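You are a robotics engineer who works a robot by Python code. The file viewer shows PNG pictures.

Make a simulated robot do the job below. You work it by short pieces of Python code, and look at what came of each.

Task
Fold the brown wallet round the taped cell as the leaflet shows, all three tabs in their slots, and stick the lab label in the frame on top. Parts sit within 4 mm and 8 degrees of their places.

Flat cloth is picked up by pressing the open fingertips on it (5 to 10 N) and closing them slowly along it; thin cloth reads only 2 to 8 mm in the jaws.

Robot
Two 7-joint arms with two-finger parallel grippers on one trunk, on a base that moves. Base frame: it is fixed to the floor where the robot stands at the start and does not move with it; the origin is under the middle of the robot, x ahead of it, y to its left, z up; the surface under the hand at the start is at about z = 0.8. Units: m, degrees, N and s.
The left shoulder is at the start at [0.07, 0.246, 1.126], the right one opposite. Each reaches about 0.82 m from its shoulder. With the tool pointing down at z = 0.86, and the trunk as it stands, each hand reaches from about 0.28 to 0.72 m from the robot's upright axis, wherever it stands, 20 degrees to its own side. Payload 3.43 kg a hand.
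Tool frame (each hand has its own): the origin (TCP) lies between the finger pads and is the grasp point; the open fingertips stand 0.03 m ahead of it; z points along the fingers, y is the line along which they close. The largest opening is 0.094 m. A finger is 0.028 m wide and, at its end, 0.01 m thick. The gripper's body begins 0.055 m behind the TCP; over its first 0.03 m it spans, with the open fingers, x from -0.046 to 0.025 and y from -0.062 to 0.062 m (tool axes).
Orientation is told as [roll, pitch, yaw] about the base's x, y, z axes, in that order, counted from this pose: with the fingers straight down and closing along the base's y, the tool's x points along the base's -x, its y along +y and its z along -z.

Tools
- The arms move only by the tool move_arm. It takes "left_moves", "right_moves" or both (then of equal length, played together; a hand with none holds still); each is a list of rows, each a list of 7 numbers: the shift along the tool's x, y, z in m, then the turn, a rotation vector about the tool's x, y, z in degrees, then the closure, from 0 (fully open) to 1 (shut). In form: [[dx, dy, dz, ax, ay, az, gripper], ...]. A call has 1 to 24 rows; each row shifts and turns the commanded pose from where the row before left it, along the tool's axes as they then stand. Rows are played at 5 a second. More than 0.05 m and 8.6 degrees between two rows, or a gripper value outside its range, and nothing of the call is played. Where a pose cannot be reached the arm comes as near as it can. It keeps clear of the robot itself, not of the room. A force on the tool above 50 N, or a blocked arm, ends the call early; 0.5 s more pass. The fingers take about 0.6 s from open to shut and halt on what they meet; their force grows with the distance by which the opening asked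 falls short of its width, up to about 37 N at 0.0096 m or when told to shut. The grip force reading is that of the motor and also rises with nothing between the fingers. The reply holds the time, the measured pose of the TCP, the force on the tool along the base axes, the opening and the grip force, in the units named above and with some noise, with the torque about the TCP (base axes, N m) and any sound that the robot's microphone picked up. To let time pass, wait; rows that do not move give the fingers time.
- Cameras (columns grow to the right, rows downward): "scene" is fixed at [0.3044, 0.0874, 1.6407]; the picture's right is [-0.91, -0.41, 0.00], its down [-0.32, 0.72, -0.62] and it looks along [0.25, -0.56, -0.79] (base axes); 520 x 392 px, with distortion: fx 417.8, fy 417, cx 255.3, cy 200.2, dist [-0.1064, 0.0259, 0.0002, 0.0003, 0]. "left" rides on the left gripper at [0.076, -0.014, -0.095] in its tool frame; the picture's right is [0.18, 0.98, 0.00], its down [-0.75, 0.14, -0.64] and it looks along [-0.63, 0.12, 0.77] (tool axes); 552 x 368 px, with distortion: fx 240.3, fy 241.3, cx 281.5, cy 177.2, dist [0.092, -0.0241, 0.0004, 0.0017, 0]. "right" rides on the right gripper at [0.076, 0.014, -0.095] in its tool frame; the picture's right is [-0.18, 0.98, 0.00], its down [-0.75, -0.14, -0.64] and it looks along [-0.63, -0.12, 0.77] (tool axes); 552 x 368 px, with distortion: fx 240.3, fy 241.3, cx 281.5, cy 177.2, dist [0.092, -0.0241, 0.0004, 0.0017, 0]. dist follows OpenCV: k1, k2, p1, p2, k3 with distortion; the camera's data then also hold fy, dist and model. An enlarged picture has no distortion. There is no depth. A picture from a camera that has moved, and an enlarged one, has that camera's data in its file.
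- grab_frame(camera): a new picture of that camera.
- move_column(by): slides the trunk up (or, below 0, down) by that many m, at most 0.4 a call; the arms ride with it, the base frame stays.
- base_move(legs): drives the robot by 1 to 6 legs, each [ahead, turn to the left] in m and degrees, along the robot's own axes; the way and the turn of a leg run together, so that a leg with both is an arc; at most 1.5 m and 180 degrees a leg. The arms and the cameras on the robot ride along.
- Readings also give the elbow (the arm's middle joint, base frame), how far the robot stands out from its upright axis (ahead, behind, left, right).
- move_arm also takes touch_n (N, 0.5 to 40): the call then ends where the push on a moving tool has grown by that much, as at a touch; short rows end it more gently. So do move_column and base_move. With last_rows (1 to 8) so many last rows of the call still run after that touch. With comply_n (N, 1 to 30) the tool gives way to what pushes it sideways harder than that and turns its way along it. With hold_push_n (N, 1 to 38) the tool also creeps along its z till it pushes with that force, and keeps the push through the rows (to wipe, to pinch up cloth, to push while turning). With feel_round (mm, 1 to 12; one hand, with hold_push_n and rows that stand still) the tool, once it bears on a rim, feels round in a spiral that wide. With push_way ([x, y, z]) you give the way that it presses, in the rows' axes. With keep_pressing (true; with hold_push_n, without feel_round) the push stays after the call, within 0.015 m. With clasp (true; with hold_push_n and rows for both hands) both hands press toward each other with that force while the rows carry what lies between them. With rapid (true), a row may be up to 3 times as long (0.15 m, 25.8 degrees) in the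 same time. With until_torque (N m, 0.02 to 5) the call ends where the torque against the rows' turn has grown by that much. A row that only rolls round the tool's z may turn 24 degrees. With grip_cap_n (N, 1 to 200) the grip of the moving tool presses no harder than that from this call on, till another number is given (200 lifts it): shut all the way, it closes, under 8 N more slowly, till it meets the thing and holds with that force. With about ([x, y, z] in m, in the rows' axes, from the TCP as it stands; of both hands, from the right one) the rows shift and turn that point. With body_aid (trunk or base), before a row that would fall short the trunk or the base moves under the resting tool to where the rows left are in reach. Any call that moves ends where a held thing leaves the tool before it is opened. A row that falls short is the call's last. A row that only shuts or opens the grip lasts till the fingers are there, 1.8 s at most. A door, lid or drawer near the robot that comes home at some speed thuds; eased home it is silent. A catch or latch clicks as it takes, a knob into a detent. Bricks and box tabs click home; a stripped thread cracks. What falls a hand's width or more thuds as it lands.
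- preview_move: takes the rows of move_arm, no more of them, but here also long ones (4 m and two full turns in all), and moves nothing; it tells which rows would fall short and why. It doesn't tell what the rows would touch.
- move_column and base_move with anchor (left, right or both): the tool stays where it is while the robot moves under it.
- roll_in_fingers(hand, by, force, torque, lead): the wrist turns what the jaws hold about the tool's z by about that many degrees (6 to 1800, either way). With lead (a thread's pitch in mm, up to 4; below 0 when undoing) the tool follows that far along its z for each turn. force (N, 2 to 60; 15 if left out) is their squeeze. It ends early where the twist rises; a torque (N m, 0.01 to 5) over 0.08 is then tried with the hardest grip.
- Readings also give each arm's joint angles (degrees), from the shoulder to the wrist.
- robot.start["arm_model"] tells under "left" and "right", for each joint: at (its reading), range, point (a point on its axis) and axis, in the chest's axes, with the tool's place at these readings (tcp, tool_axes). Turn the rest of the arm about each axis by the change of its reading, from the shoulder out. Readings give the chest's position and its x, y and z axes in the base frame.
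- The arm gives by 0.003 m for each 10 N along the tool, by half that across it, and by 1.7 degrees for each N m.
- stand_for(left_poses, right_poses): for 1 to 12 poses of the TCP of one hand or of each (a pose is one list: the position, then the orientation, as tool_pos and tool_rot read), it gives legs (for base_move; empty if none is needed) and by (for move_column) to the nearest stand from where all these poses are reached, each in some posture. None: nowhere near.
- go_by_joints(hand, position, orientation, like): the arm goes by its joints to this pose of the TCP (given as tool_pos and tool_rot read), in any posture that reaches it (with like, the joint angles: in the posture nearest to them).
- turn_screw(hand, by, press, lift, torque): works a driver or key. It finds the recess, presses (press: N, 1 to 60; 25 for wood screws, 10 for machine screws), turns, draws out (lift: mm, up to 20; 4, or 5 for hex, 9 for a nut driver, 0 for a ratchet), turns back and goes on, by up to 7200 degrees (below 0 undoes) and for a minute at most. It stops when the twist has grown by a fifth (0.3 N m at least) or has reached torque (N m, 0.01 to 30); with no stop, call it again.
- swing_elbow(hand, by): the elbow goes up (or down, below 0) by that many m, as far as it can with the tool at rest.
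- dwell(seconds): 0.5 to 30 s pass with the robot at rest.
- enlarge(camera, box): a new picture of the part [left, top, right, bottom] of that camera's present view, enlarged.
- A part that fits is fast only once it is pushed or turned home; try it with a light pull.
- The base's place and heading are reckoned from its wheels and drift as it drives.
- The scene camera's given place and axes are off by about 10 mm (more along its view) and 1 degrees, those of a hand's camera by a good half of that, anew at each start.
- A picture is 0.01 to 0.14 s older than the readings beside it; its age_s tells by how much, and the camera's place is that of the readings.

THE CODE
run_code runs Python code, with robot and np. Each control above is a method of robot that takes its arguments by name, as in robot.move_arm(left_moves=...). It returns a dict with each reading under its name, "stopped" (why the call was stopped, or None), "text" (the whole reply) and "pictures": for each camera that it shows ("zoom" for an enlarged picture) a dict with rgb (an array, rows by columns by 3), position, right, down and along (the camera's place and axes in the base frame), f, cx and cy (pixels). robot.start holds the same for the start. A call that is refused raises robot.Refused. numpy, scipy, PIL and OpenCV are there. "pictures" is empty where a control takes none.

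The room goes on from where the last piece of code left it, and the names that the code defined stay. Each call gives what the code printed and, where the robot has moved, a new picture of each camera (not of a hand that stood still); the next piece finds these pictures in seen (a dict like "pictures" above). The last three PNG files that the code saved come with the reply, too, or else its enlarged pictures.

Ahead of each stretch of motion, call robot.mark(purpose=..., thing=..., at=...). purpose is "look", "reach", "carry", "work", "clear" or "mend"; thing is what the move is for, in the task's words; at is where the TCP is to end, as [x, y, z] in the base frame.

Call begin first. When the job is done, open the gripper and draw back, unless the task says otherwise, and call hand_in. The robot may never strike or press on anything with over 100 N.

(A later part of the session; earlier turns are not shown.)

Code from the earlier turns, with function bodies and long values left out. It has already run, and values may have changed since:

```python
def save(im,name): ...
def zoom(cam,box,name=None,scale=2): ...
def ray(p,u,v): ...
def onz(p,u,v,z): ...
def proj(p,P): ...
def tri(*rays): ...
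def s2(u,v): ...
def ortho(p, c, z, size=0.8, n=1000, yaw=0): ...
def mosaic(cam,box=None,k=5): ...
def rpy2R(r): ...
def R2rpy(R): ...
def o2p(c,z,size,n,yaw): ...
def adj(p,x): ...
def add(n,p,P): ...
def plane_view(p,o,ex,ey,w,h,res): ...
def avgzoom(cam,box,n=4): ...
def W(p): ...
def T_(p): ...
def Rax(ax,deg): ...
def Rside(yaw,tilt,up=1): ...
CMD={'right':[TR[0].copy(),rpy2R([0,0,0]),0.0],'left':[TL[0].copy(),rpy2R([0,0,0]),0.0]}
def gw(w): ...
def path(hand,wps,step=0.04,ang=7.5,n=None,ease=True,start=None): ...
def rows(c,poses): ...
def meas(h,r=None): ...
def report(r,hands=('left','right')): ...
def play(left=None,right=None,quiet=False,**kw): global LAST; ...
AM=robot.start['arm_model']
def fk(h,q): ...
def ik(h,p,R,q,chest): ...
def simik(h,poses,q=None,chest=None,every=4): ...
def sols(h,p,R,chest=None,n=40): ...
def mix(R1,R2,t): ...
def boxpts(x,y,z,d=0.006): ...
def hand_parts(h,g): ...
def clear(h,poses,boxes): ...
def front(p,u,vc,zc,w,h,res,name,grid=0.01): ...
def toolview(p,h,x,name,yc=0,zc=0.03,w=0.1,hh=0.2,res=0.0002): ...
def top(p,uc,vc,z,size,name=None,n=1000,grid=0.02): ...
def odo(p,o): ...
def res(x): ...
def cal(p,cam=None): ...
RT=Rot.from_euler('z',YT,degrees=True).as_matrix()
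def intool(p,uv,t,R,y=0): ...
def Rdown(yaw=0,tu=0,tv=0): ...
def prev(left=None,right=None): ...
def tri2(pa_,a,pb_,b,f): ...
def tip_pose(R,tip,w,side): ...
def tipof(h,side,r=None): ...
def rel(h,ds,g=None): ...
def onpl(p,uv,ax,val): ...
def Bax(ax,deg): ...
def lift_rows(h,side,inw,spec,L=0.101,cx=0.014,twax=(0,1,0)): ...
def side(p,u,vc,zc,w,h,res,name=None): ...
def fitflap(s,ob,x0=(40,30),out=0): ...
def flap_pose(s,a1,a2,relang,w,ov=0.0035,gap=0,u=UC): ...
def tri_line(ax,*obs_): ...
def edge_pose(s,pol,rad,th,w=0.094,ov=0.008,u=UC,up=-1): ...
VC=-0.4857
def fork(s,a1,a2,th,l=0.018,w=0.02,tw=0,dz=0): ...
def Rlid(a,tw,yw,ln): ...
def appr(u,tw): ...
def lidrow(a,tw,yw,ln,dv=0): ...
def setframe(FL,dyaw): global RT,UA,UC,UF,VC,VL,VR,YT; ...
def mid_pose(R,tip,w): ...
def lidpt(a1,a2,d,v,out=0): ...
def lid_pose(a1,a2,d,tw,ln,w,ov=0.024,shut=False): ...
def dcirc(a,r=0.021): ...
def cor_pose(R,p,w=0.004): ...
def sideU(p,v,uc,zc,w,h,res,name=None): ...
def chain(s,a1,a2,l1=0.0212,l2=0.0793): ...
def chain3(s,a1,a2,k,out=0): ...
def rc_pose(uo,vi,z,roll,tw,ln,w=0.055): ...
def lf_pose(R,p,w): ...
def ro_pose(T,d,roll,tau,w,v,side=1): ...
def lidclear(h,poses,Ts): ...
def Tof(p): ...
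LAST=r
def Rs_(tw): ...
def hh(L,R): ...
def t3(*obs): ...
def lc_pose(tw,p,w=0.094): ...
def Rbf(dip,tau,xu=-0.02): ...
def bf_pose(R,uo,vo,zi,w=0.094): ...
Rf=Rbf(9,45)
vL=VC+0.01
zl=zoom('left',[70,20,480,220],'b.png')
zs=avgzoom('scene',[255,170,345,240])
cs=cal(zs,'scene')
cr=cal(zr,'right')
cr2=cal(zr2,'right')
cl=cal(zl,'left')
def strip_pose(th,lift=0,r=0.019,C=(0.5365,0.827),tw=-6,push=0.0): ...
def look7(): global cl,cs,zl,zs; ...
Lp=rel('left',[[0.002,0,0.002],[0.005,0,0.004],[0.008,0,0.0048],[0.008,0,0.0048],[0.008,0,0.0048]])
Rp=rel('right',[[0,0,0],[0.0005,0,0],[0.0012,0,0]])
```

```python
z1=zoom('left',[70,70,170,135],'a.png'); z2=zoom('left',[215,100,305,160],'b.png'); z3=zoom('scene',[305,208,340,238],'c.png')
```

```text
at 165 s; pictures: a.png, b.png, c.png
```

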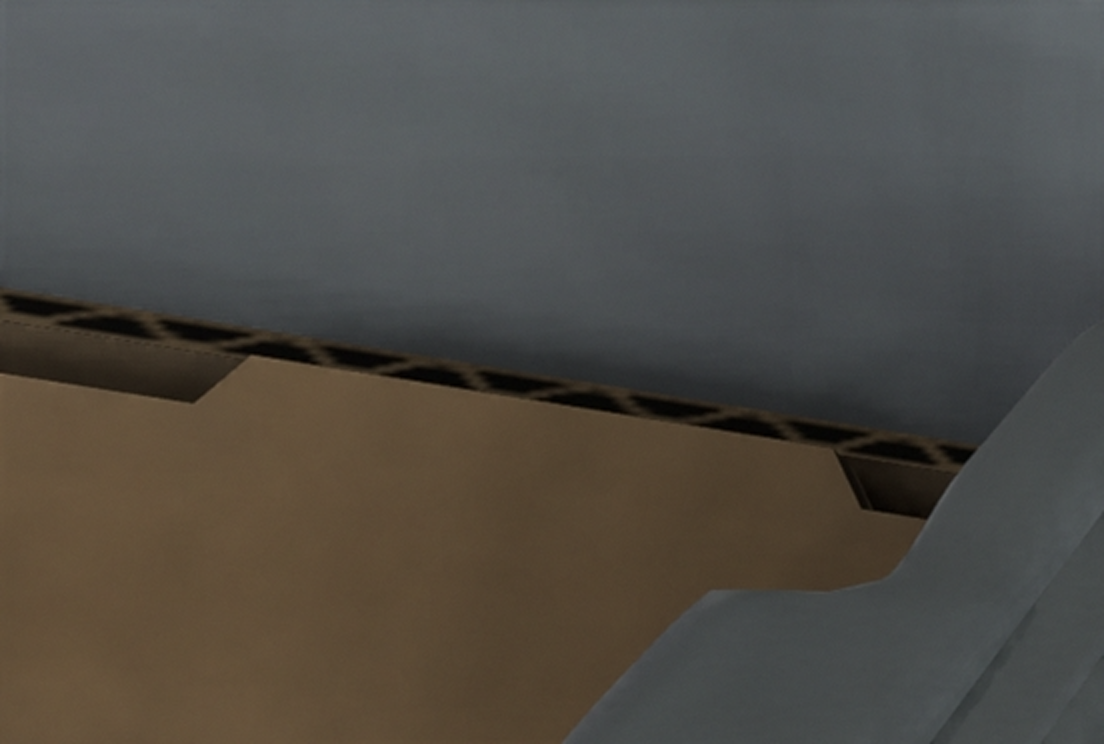

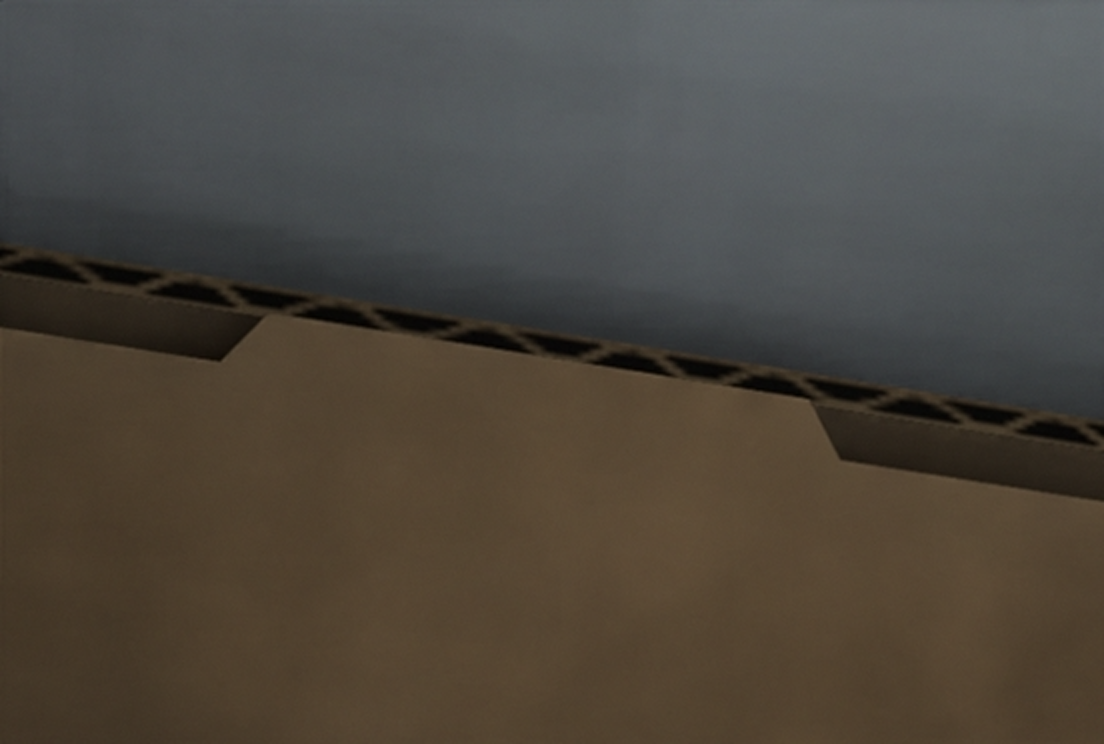

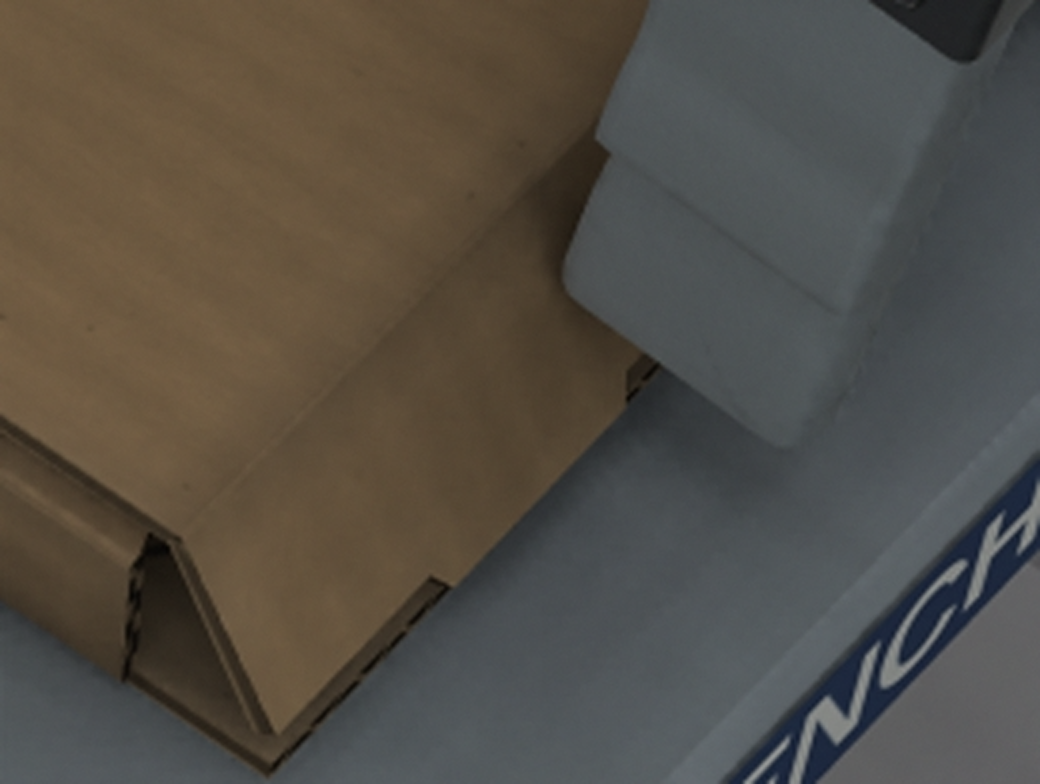

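```python
Lp=rel('left',[[-0.0015,0,-0.003],[-0.004,0,-0.0065],[-0.006,0,-0.0093],[-0.0048,0,-0.0092],[-0.003,0,-0.0087],[-0.001,0,-0.0082],[0.001,0,-0.0078],[0.003,0,-0.0076],[0.0045,0,-0.0076],[0.0045,0,-0.0076],[0.0045,0,-0.0076]])
Rp=rel('right',[[0.001,0,0]]*6+[[0.0005,0,0],[0,0,0],[-0.0003,0,0]])
r=play(Lp,Rp,touch_n=12); look7()
```

```text
t 167.4 stopped: stopped in row 8 (left hand): the force on the tool changed by as much as was asked; the commanded pose now lies on the row's line, as far along as the tool got ["left joints allow a turn about the tool's z of: [70.0, -270.0]", "right joints allow a turn about the tool's z of: [270.0, -70.0]", 'stops so far: 1, the hardest at 69 N', "stopped in row 8 (left hand): the force on the tool changed by as much as was asked; the commanded pose now lies on the row's line, as far along as the tool got"]
  left uvz [ 0.5106 -0.443   0.8391] err mm [0. 0. 0.] deg [0. 0. 0.] F [-2.2 -0.2  1.2] M [-0.    0.04  0.  ] w 0.0939 0.0 q [122.6, 9.1, 43.0, 113.8, 91.2, 50.2, -103.1] elb [ 0.44 -0.21  1.26]
  right uvz [ 0.6648 -0.4746  0.8555] err mm [0. 0. 0.] deg [0. 0. 0.] F [1.7 0.  0.3] M [ 0.04 -0.04 -0.09] w 0.0939 0.3 q [72.3, 16.3, 96.5, 56.3, 97.0, 84.7, -96.0] elb [ 0.43 -0.78  1.04]
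at 168 s; pictures: scene, left, a.png, b.png
```

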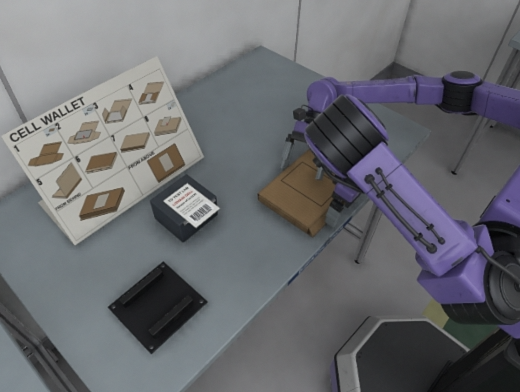

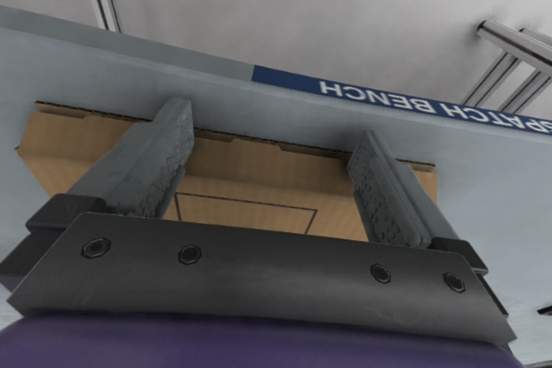

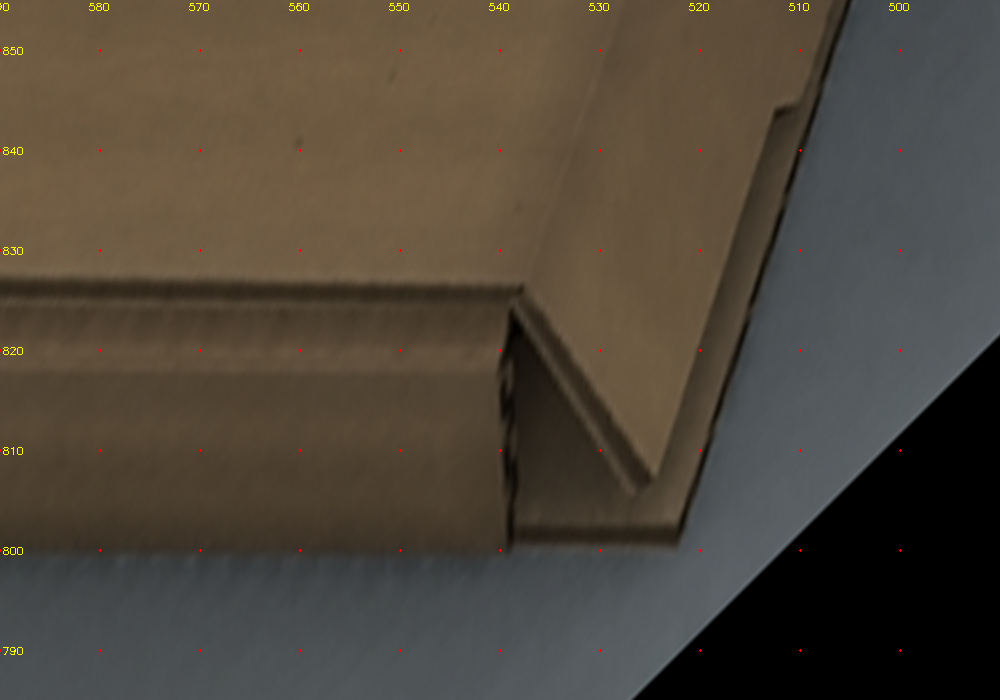

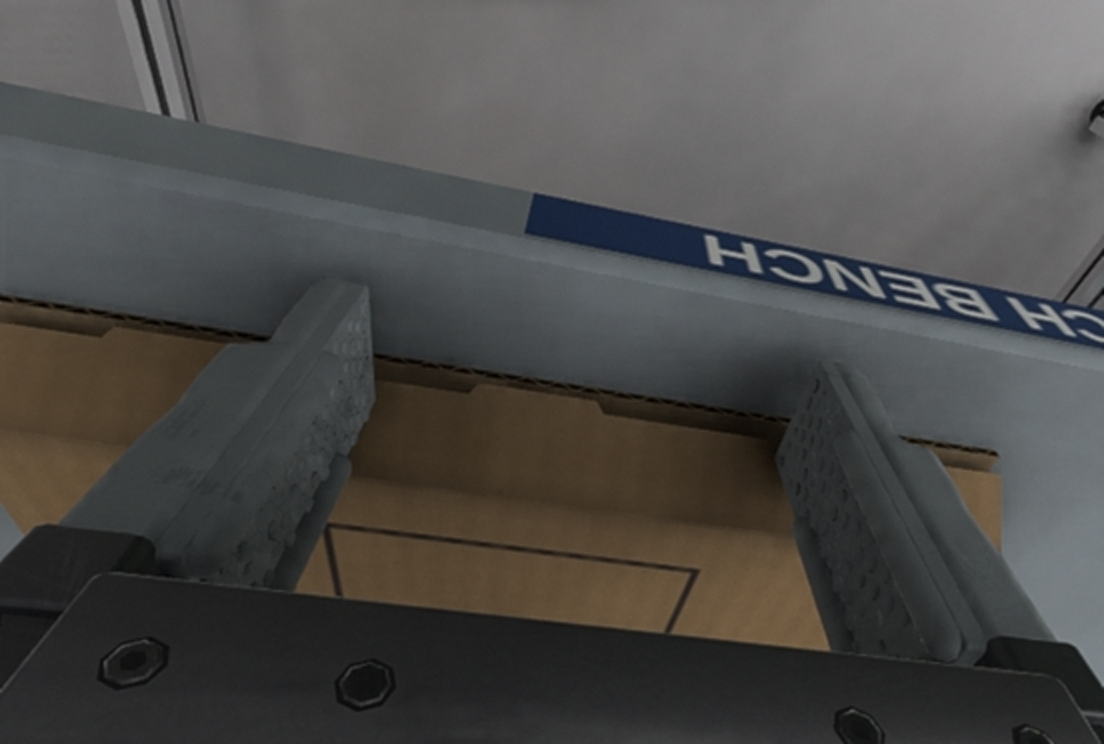

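```python
Lp=rel('left',[[-0.003,-0.002,-0.0007],[-0.0065,-0.006,-0.0015],[-0.009,-0.008,-0.003]]); Lp+=[Lp[-1]]*2
Rp=rel('right',[[-0.001,0,0],[-0.0025,0,0],[-0.0032,0,0]])
r=play(Lp,Rp); look7()
```

```text
t 168.6 stopped: None ["left joints allow a turn about the tool's z of: [70.0, -270.0]", "right joints allow a turn about the tool's z of: [270.0, -70.0]", 'stops so far: 1, the hardest at 69 N']
  left uvz [ 0.5016 -0.4497  0.8349] err mm [-0.   1.3 -1.2] deg [ 0.3 -0.5 -0.1] F [-1.4  1.4  0.8] M [ 0.02  0.04 -0.03] w 0.0938 0.1 q [122.2, 7.0, 43.4, 114.2, 89.9, 49.9, -99.8] elb [ 0.44 -0.22  1.26]
  right uvz [ 0.6607 -0.4737  0.8552] err mm [-1.   0.9 -0.3] deg [0.1 0.4 0.2] F [ 2.8 -0.  -0.2] M [-0.01 -0.11 -0.07] w 0.094 1.7 q [72.2, 16.6, 96.4, 56.9, 97.0, 85.0, -95.8] elb [ 0.43 -0.78  1.04]
at 169 s; pictures: scene, left, a.png, b.png
```

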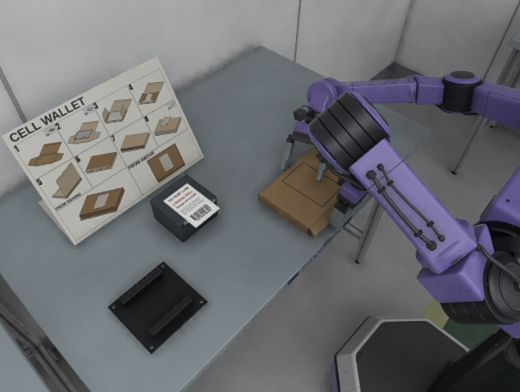

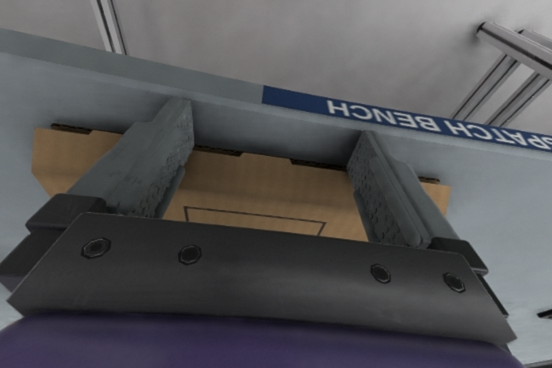

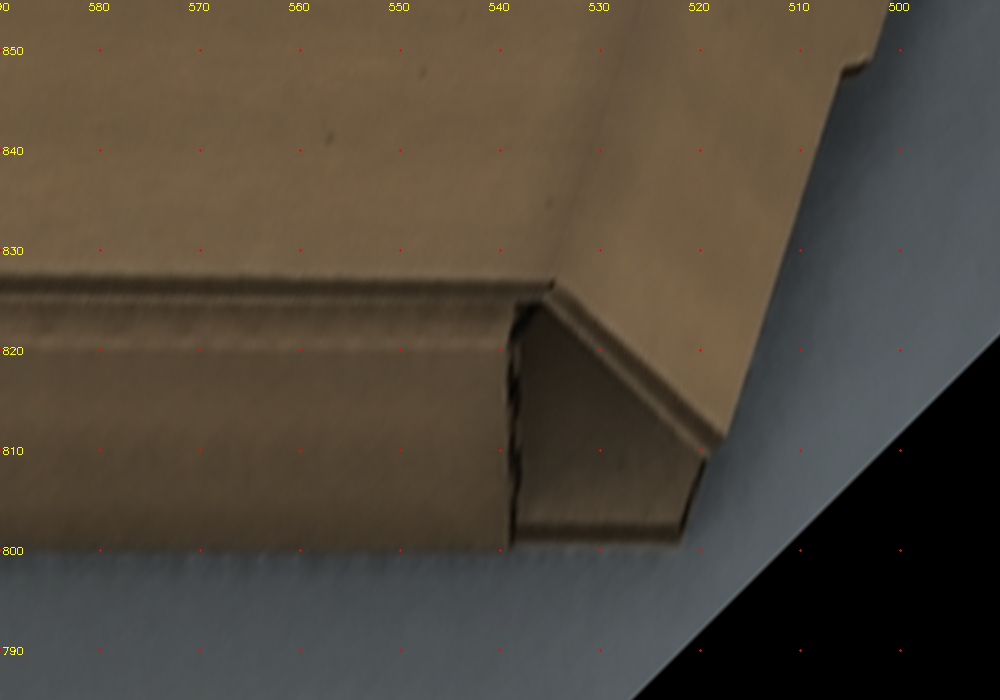

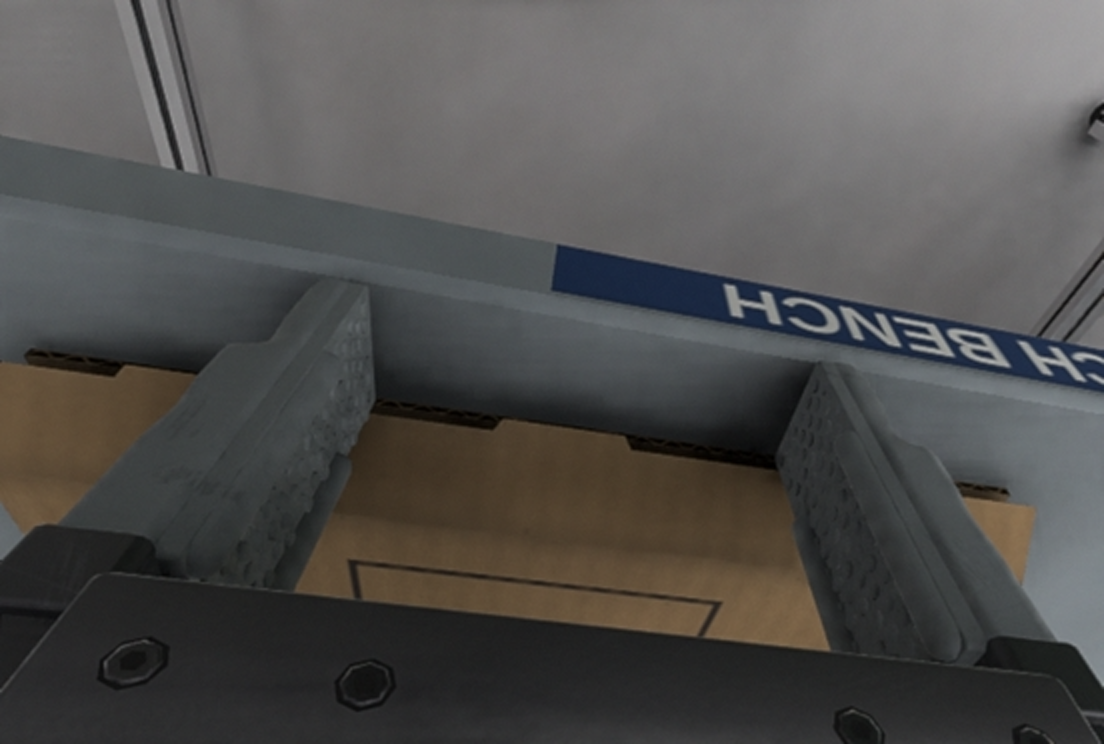

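```python
Lp=rel('left',[[x,0,0.0005] for x in (0.002,0.005,0.008,0.011,0.014,0.0165,0.0165,0.0165)])
r=play(Lp,None,touch_n=12); report(r,['right']); look7()
```

```text
t 170.6 stopped: None ["left joints allow a turn about the tool's z of: [60.0, -290.0]", 'stops so far: 1, the hardest at 69 N']
  left uvz [ 0.517  -0.4501  0.8352] err mm [-1.1  0.9 -1.4] deg [ 0.4 -0.4  0. ] F [-2.5  0.3 -0.6] M [0.08 0.07 0.01] w 0.0939 0.0 q [121.2, 7.5, 43.4, 111.3, 91.3, 51.0, -103.7] elb [ 0.44 -0.22  1.26]
t 170.6 stopped: None ["left joints allow a turn about the tool's z of: [60.0, -290.0]", 'stops so far: 1, the hardest at 69 N']
  right uvz [ 0.661  -0.4736  0.8554] err mm [-0.7  1.  -0.1] deg [0.1 0.4 0.2] F [4.6 0.7 0.2] M [ 0.01 -0.1  -0.11] w 0.094 1.3 q [72.2, 16.6, 96.5, 56.9, 97.0, 84.9, -95.8] elb [ 0.43 -0.78  1.04]
at 171 s; pictures: scene, left, a.png, b.png
```

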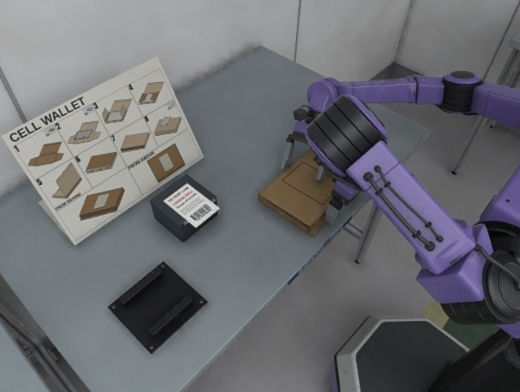

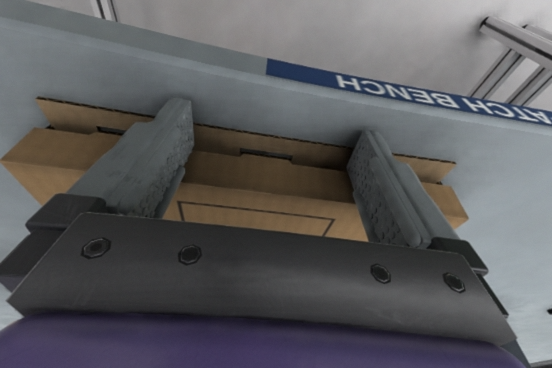

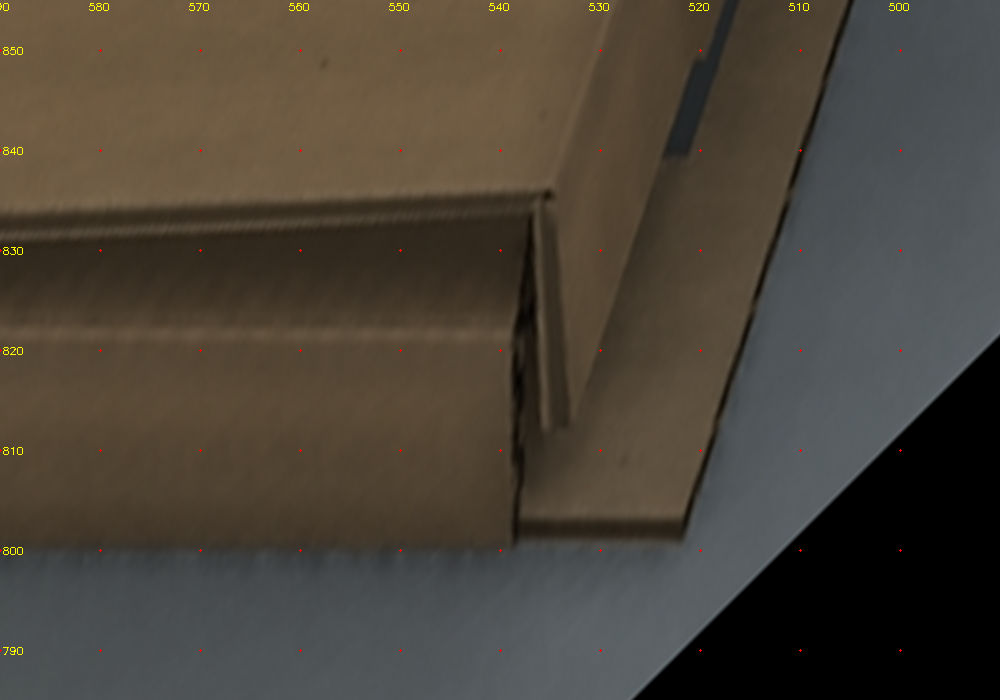

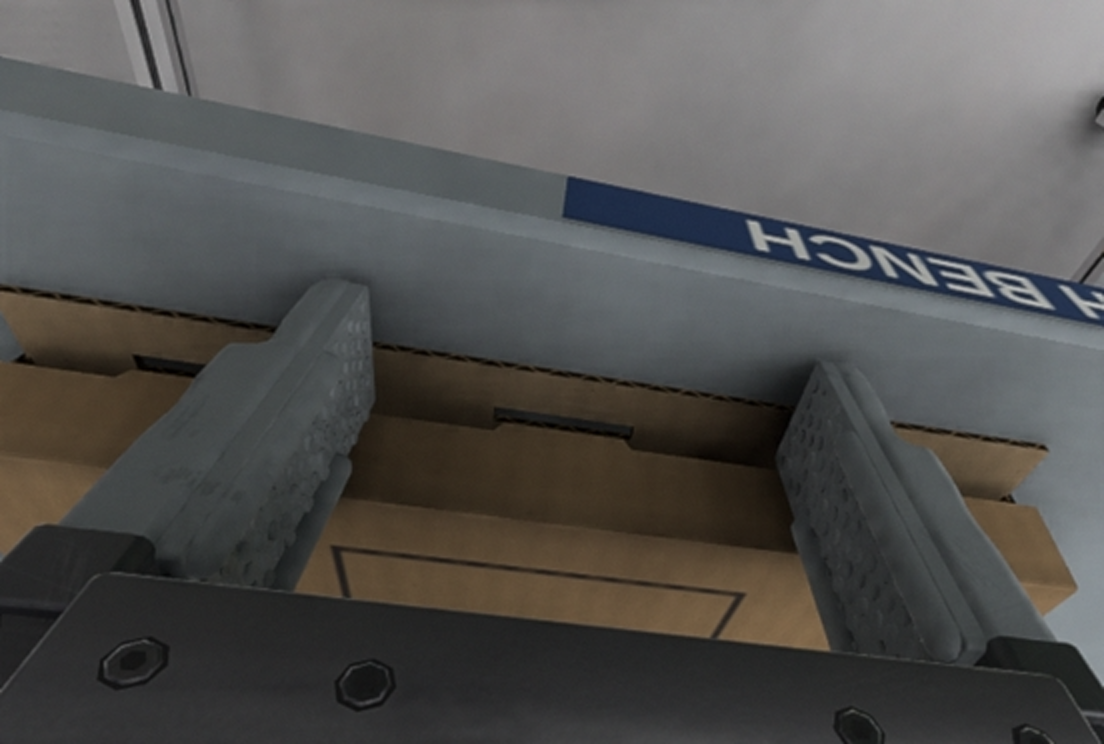

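```python
Rp=rel('right',[[0,0,-z] for z in (0.001,0.0025,0.004,0.0055,0.007,0.008,0.009,0.009,0.009)])
Lp=rel('left',[[0.0005,0,0]])
robot.mark(purpose='work',thing='three tabs into their slots',at=list(map(float,Rp[-1][0])))
r=play(Lp,Rp,touch_n=25); look7()
```

```text
t 172.7 stopped: None ["left joints allow a turn about the tool's z of: [60.0, -290.0]", "right joints allow a turn about the tool's z of: [270.0, -70.0]", 'heard: click, click, click', 'stops so far: 1, the hardest at 69 N']
  left uvz [ 0.5177 -0.4506  0.8352] err mm [-0.9  0.4 -1.4] deg [ 0.3 -0.4  0. ] F [-2.3 -0.7 -0.1] M [-0.04  0.06 -0.05] w 0.0939 0.0 q [121.1, 7.6, 43.5, 111.1, 91.3, 51.0, -104.0] elb [ 0.45 -0.21  1.26]
  right uvz [ 0.6608 -0.4758  0.8506] err mm [-0.8 -1.2  4.1] deg [0.4 0.5 0.1] F [4.7 0.2 8. ] M [ 0.08  0.   -0.09] w 0.094 1.6 q [71.6, 16.4, 96.5, 56.1, 97.3, 84.8, -96.6] elb [ 0.43 -0.78  1.04]
at 173 s; pictures: scene, right, a.png, b.png
```

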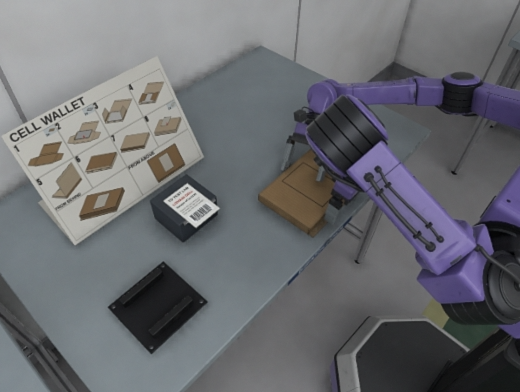

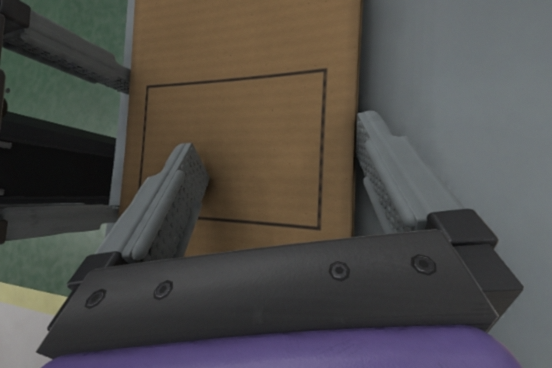

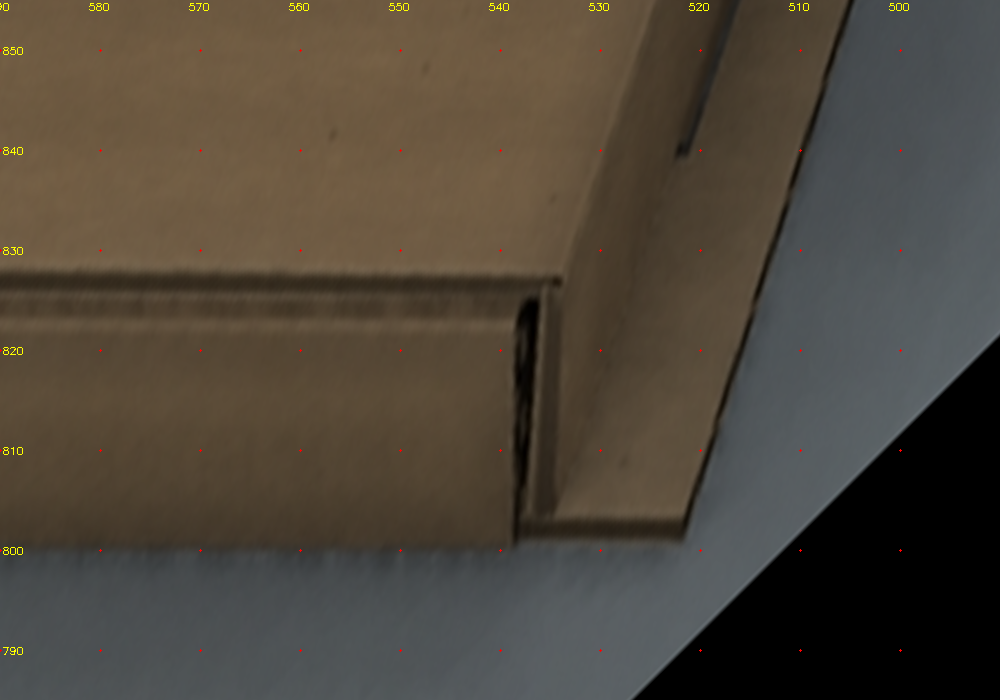

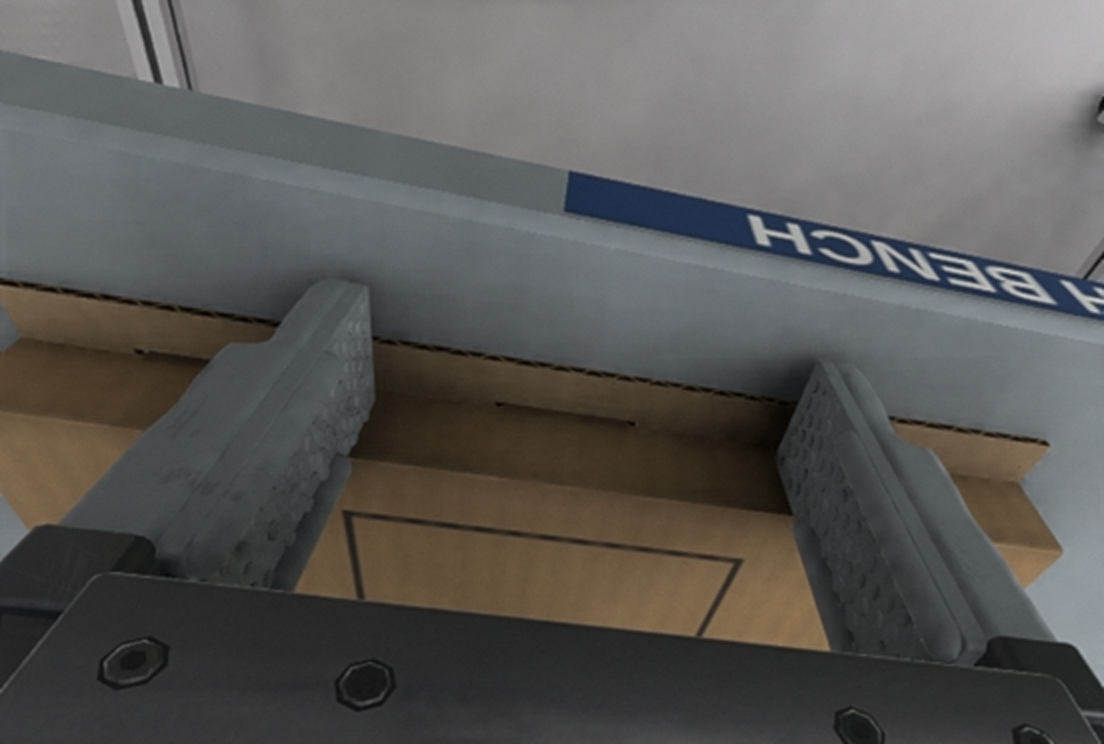

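```python
ts=[0.0,0.08,0.27,0.5,0.73,0.92,1.0]; dv=np.array([0.024,-0.022,0])
Lp=rel('left',[dv*t+[0,0,0.001] for t in ts]); Rp=rel('right',[dv*t+[0,0,0.0028] for t in ts])
if prev(Lp,Rp):
    robot.mark(purpose='mend',thing='brown wallet, back toward its place on the bench',at=list(map(float,Rp[-1][0])))
    r=play(Lp,Rp,touch_n=20)
    zs=zoom('scene',[250,150,360,235],'c.png'); zl=zoom('left',[20,20,480,220],'b.png')
```

```text
7 every row is in reach
t 175.0 stopped: None ["left joints allow a turn about the tool's z of: [60.0, -300.0]", "right joints allow a turn about the tool's z of: [280.0, -60.0]", 'stops so far: 1, the hardest at 69 N']
  left uvz [ 0.5404 -0.4731  0.8377] err mm [-2.2 -0.2  0.1] deg [ 0.5 -0.1 -0.2] F [-6.1 -0.5 -0.8] M [ 0.    0.2  -0.12] w 0.0939 0.1 q [118.1, 5.1, 45.4, 103.3, 94.2, 54.3, -110.1] elb [ 0.45 -0.23  1.24]
  right uvz [ 0.6827 -0.4953  0.8499] err mm [-3.   1.3  0.6] deg [0.2 0.6 0.4] F [2.2 2.3 1.5] M [ 0.11 -0.01 -0.08] w 0.094 1.1 q [73.2, 13.2, 95.7, 45.9, 97.9, 90.4, -104.6] elb [ 0.43 -0.76  1.04]
at 175 s; pictures: scene, right, left, c.png, b.png
```

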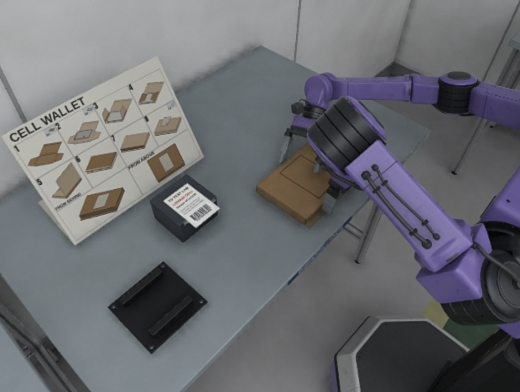

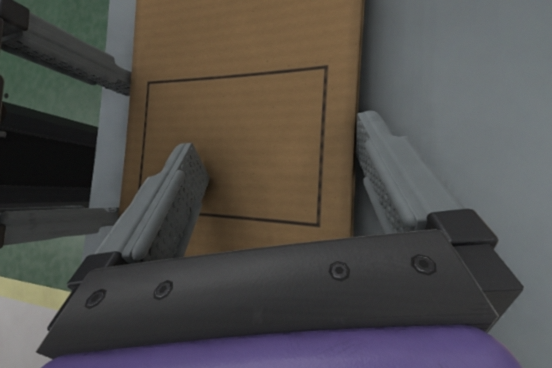

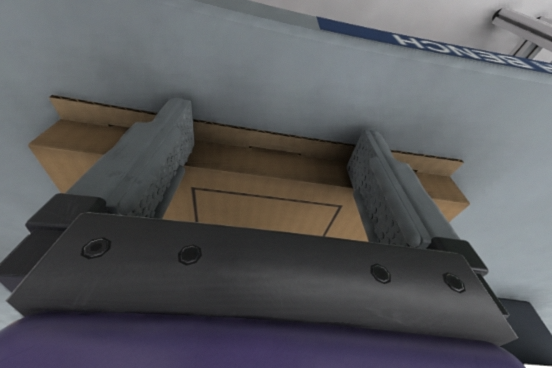

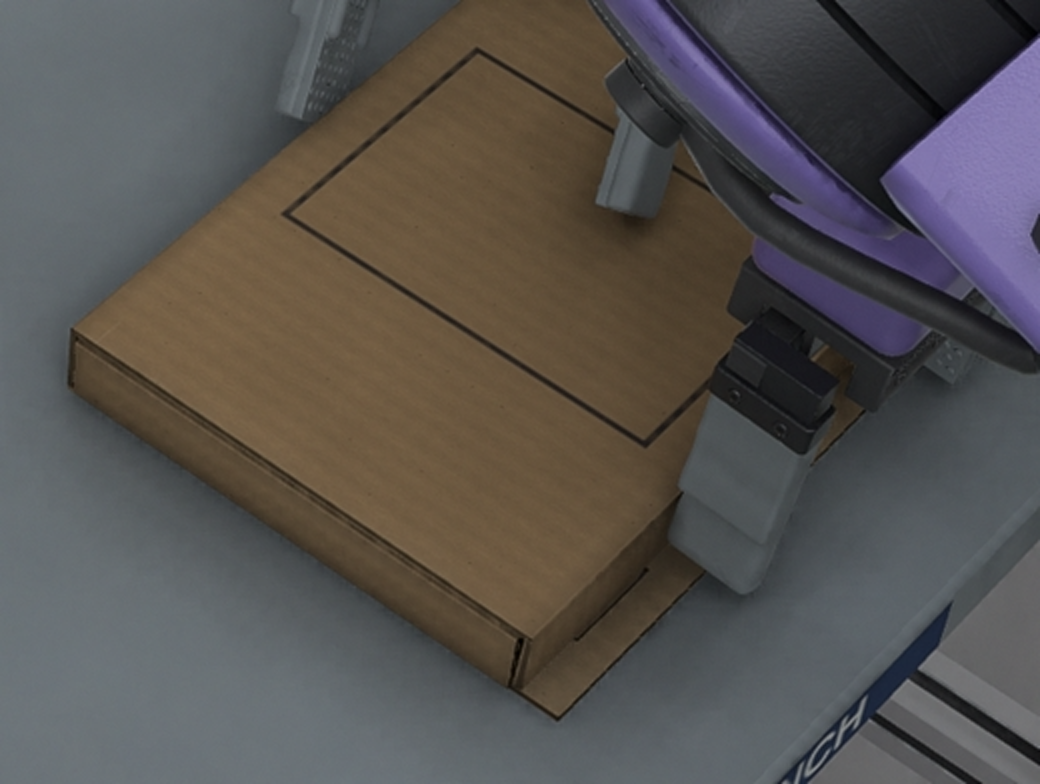

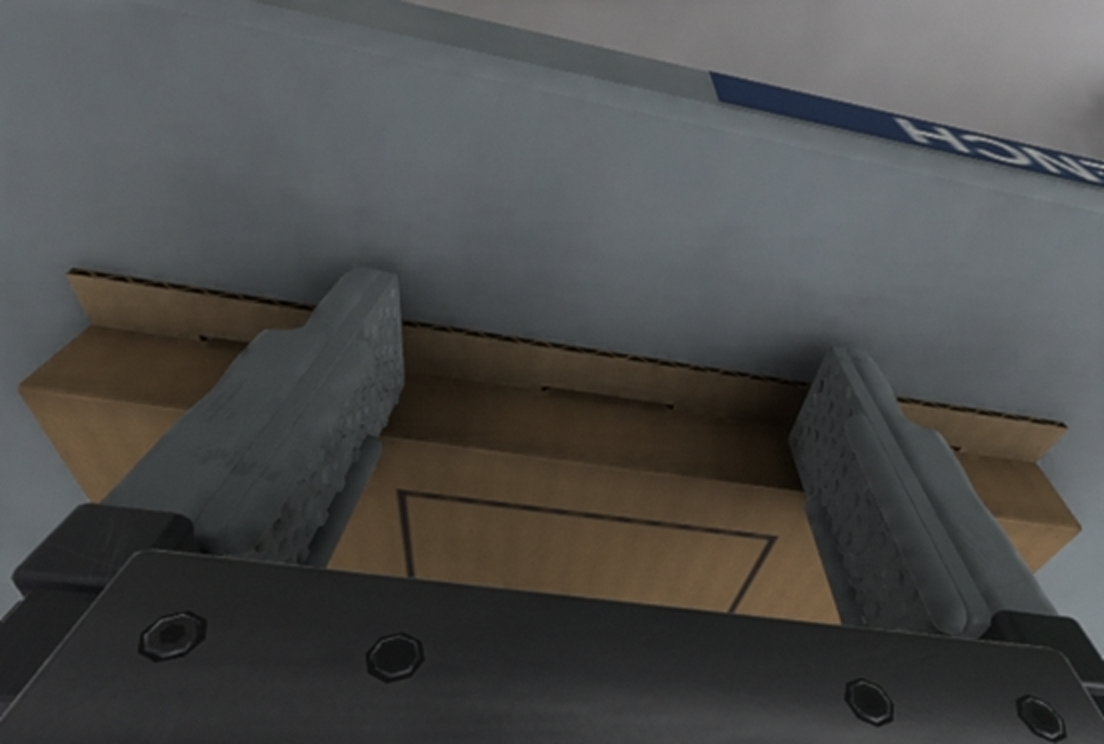

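```python
zs=avgzoom('scene',[250,150,360,235]); cs=cal(zs,'scene')
print('FL',onpl(cs,s2(559,716),2,0.803))
for n,uv in [('fBL',(287,215)),('fBR',(476,51)),('fFL',(646,443)),('lidBL',(74,327)),('lidFL',(527,637))]: print(n,onpl(cs,s2(*uv),2,0.828))
zd=avgzoom('scene',[140,170,230,245]); cd=cal(zd,'scene'); top(cd,0.775,-0.172,0.876,0.16,'a.png',grid=0.01)
print(AM['left']['range'], LAST['chest position'], T_(LAST['chest position']))
def lab_pose(front,yaw,tilt,hy,up,depth,w,off=0):
    "front: middle of label's near edge; label yaw, tilt; hy: hand yaw relative to label"
    RL=RT@Rax([0,0,1],yaw)@Rax([0,1,0],tilt); R=RL@RT.T@Rside(hy,0,up)
    return [W(front)+RL@np.array([depth,off,0])-R@np.array([0,0,0.03]),R,gw(w)]
LF=np.array([0.7143,-0.1704,0.876])
for up in (-1,1):
  for hy in (0,-25):
    pre=lab_pose(LF,-1.3,0,hy,up,-0.03,0.03); pk=lab_pose(LF,-1.3,0,hy,up,0.015,0.03); pl=lab_pose([0.585,-0.471,0.848],0,10,hy,up,0.015,0.03)
    P1=path('left',[rel('left',[[-0.015,0.01,0.05]])[0],[W([0.58,-0.27,0.92]),mix(CMD['left'][1],pre[1],.7),pre[2]],pre,pk])
    P2=path('left',[lab_pose(LF+[-0.04,-0.02,0.04],-1.3,0,hy,up,0.015,0.03),lab_pose([0.59,-0.45,0.9],0,8,hy,up,0.015,0.03),pl],start=pk)
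    print('up',up,'hy',hy); q=simik('left',P1,every=6); simik('left',P2,q,every=6); prev(P1+P2)
```

```text
FL [ 0.545  -0.3505  0.803 ]
fBL [ 0.7031 -0.4264  0.828 ]
fBR [ 0.703  -0.5174  0.828 ]
fFL [ 0.5738 -0.4256  0.828 ]
lidBL [ 0.7211 -0.3522  0.828 ]
lidFL [ 0.5583 -0.3495  0.828 ]
[[-66.0, 170.0], [-23.0, 147.0], [-147.0, 147.0], [2.0, 144.0], [-164.0, 164.0], [-164.0, 164.0], [-172.0, 172.0]] [-0.0405, -0.4681, 1.1264] [ 0.1016 -0.4587  1.1264]
up -1 hy 0
5 [124.  35.  49. 131.  55.  54. -72.] 0.0 elb [ 0.41 -0.08  1.25] wr [ 0.46 -0.37  1.08]
11 [108.  76.  45. 143. -12.  56. -37.] 0.0 elb [0.3  0.05 1.14] wr [ 0.42 -0.24  1.01]
17 [ 86.  71.  47. 118. -70.  78.  21.] 0.0 elb [0.32 0.04 1.1 ] wr [ 0.46 -0.16  0.88]
19 [ 86.  64.  50. 109. -65.  75.  25.] 0.0 elb [0.35 0.03 1.1 ] wr [ 0.51 -0.17  0.88]
5 [ 82.  52.  57. 130. -62. 107.  -9.] 0.0 elb [ 0.39 -0.02  1.08] wr [ 0.42 -0.31  0.93]
11 [ 56.  22.  76. 111. -70. 121. -29.] 0.0 elb [ 0.42 -0.15  0.96] wr [ 0.38 -0.47  0.88]
32 every row is in reach
up -1 hy -25
5 [122.  42.  49. 131.  59.  48. -80.] 0.0 elb [ 0.4  -0.05  1.23] wr [ 0.47 -0.34  1.08]
11 [103.  90.  49. 136.  -2.  18. -35.] 0.0 elb [0.23 0.07 1.11] wr [ 0.44 -0.16  1.  ]
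17 [ 99.  67.  34.  99. -97.  56.  66.] 0.0 elb [0.33 0.04 1.12] wr [ 0.53 -0.07  0.88]
5 [ 99.  65.  39. 129. -68.  64.  25.] 0.0 elb [0.34 0.03 1.13] wr [ 0.44 -0.22  0.92]
11 [ 79.  32.  53. 120. -57.  89.   7.] 0.0 elb [ 0.44 -0.1   1.06] wr [ 0.4  -0.38  0.88]
30 every row is in reach
up 1 hy 0
5 [ 129.   12.   49.  120.   68.   75. -115.] 0.0 elb [ 0.43 -0.2   1.29] wr [ 0.46 -0.45  1.08]
11 [ 137.    6.   27.  137.   21.   86. -112.] 0.0 elb [ 0.4  -0.21  1.32] wr [ 0.41 -0.35  1.01]
17 [ 112.   -1.  -12.  118.  -41.  117. -118.] 0.0 elb [ 0.47 -0.23  1.21] wr [ 0.46 -0.17  0.88]
19 [ 112.    5.   -9.  109.  -39.  106. -117.] 0.0 elb [ 0.47 -0.2   1.21] wr [ 0.51 -0.17  0.88]
5 [ 123.   -7.   14.  130.  -23.  116. -135.] 0.0 elb [ 0.44 -0.27  1.26] wr [ 0.42 -0.31  0.93]
11 [ 109.  -20.   32.  111.   -5.  116. -148.] 0.0 elb [ 0.44 -0.34  1.19] wr [ 0.38 -0.47  0.88]
32 every row is in reach
up 1 hy -25
5 [ 129.   14.   49.  123.   64.   70. -112.] 0.0 elb [ 0.42 -0.18  1.29] wr [ 0.45 -0.44  1.08]
11 [ 138.   13.   26.  141.    9.   79. -107.] 0.0 elb [ 0.4  -0.18  1.32] wr [ 0.4  -0.33  1.02]
17 [ 122.   14.  -13.  126.  -68.  109. -115.] 0.0 elb [ 0.44 -0.15  1.25] wr [ 0.44 -0.13  0.91]
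21 [ 112.   24.   -9.   99.  -80.   99. -112.] 0.0 elb [ 0.45 -0.11  1.2 ] wr [ 0.53 -0.07  0.88]
5 [ 123.   21.    5.  129.  -66.  100. -137.] 0.0 elb [ 0.44 -0.13  1.25] wr [ 0.44 -0.22  0.92]
11 [ 109.   -6.   23.  120.  -39.  107. -141.] 0.0 elb [ 0.46 -0.28  1.19] wr [ 0.4  -0.38  0.88]
34 every row is in reach
at 175 s; pictures: scene, a.png
```

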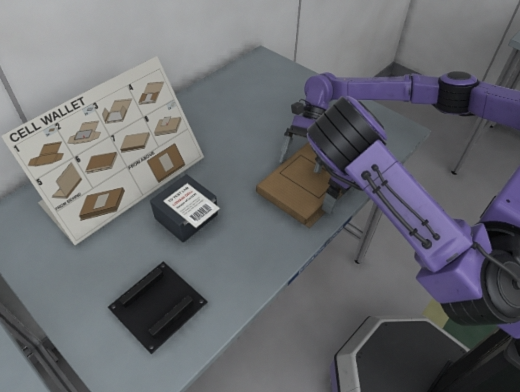

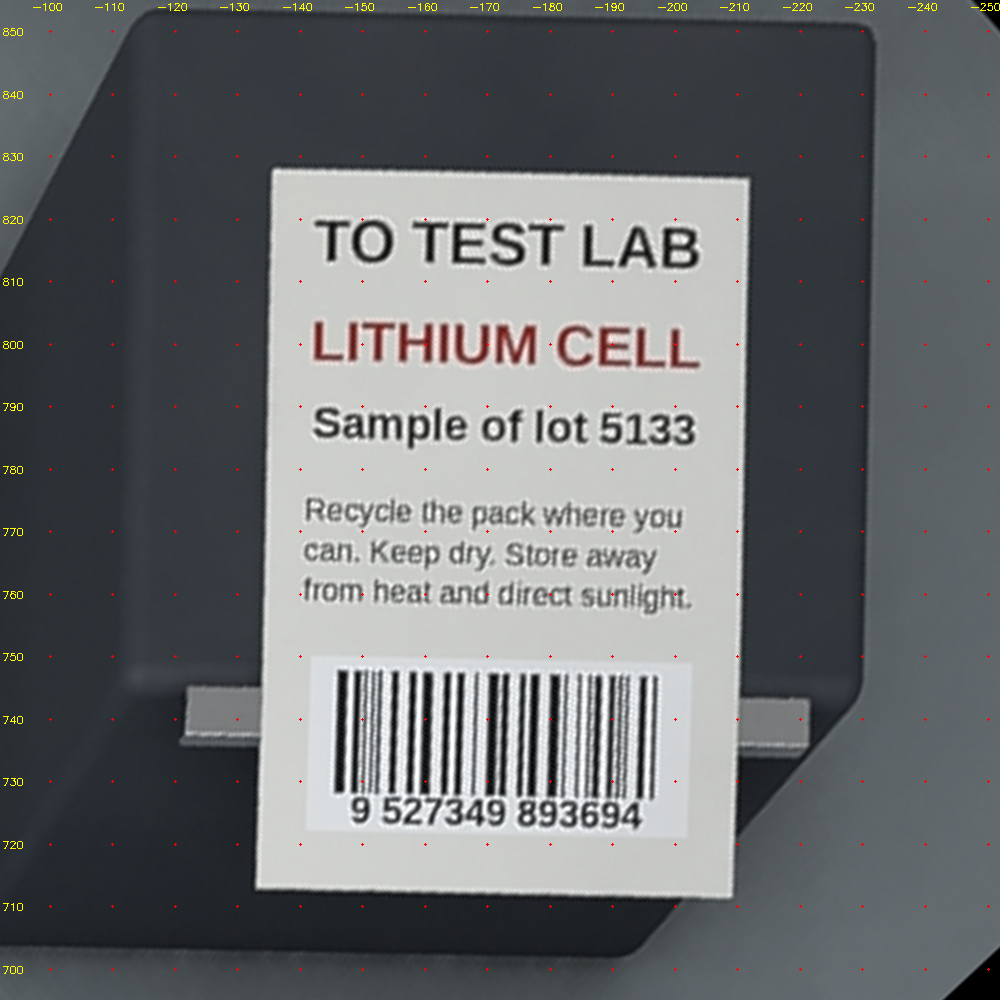

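```python
Rp=rel('right',[[0,0,0.002],[0,0,0.005]])
Lp=rel('left',[[0,0,0],[-0.0003,0,0.001],[-0.0002,0,0.003],[0,0,0.005],[0,0,0.005],[0,0,0.005]])
robot.mark(purpose='work',thing='light pull on the tabs in their slots',at=list(map(float,Lp[-1][0])))
r=play(Lp,Rp,touch_n=15)
zs=zoom('scene',[250,150,360,235],'c.png'); zl=zoom('left',[20,20,480,220],'b.png')
```

```text
t 176.3 stopped: None ["left joints allow a turn about the tool's z of: [60.0, -300.0]", "right joints allow a turn about the tool's z of: [280.0, -60.0]", 'stops so far: 1, the hardest at 69 N']
  left uvz [ 0.5412 -0.4724  0.8397] err mm [-1.4  0.5 -2.9] deg [ 0.4 -0.2 -0.2] F [-5.4 -0.  -0.7] M [-0.    0.14 -0.12] w 0.0939 0.1 q [118.6, 5.5, 45.6, 103.6, 94.3, 54.6, -110.3] elb [ 0.45 -0.23  1.25]
  right uvz [ 0.6846 -0.497   0.8557] err mm [-1.1 -0.4  1.4] deg [0.1 0.4 0.3] F [ 2.1 -0.2  0. ] M [-0.05 -0.05 -0.07] w 0.094 1.7 q [73.6, 13.6, 95.7, 46.6, 97.7, 90.4, -103.9] elb [ 0.43 -0.77  1.05]
at 176 s; pictures: scene, right, left, c.png, b.png
```

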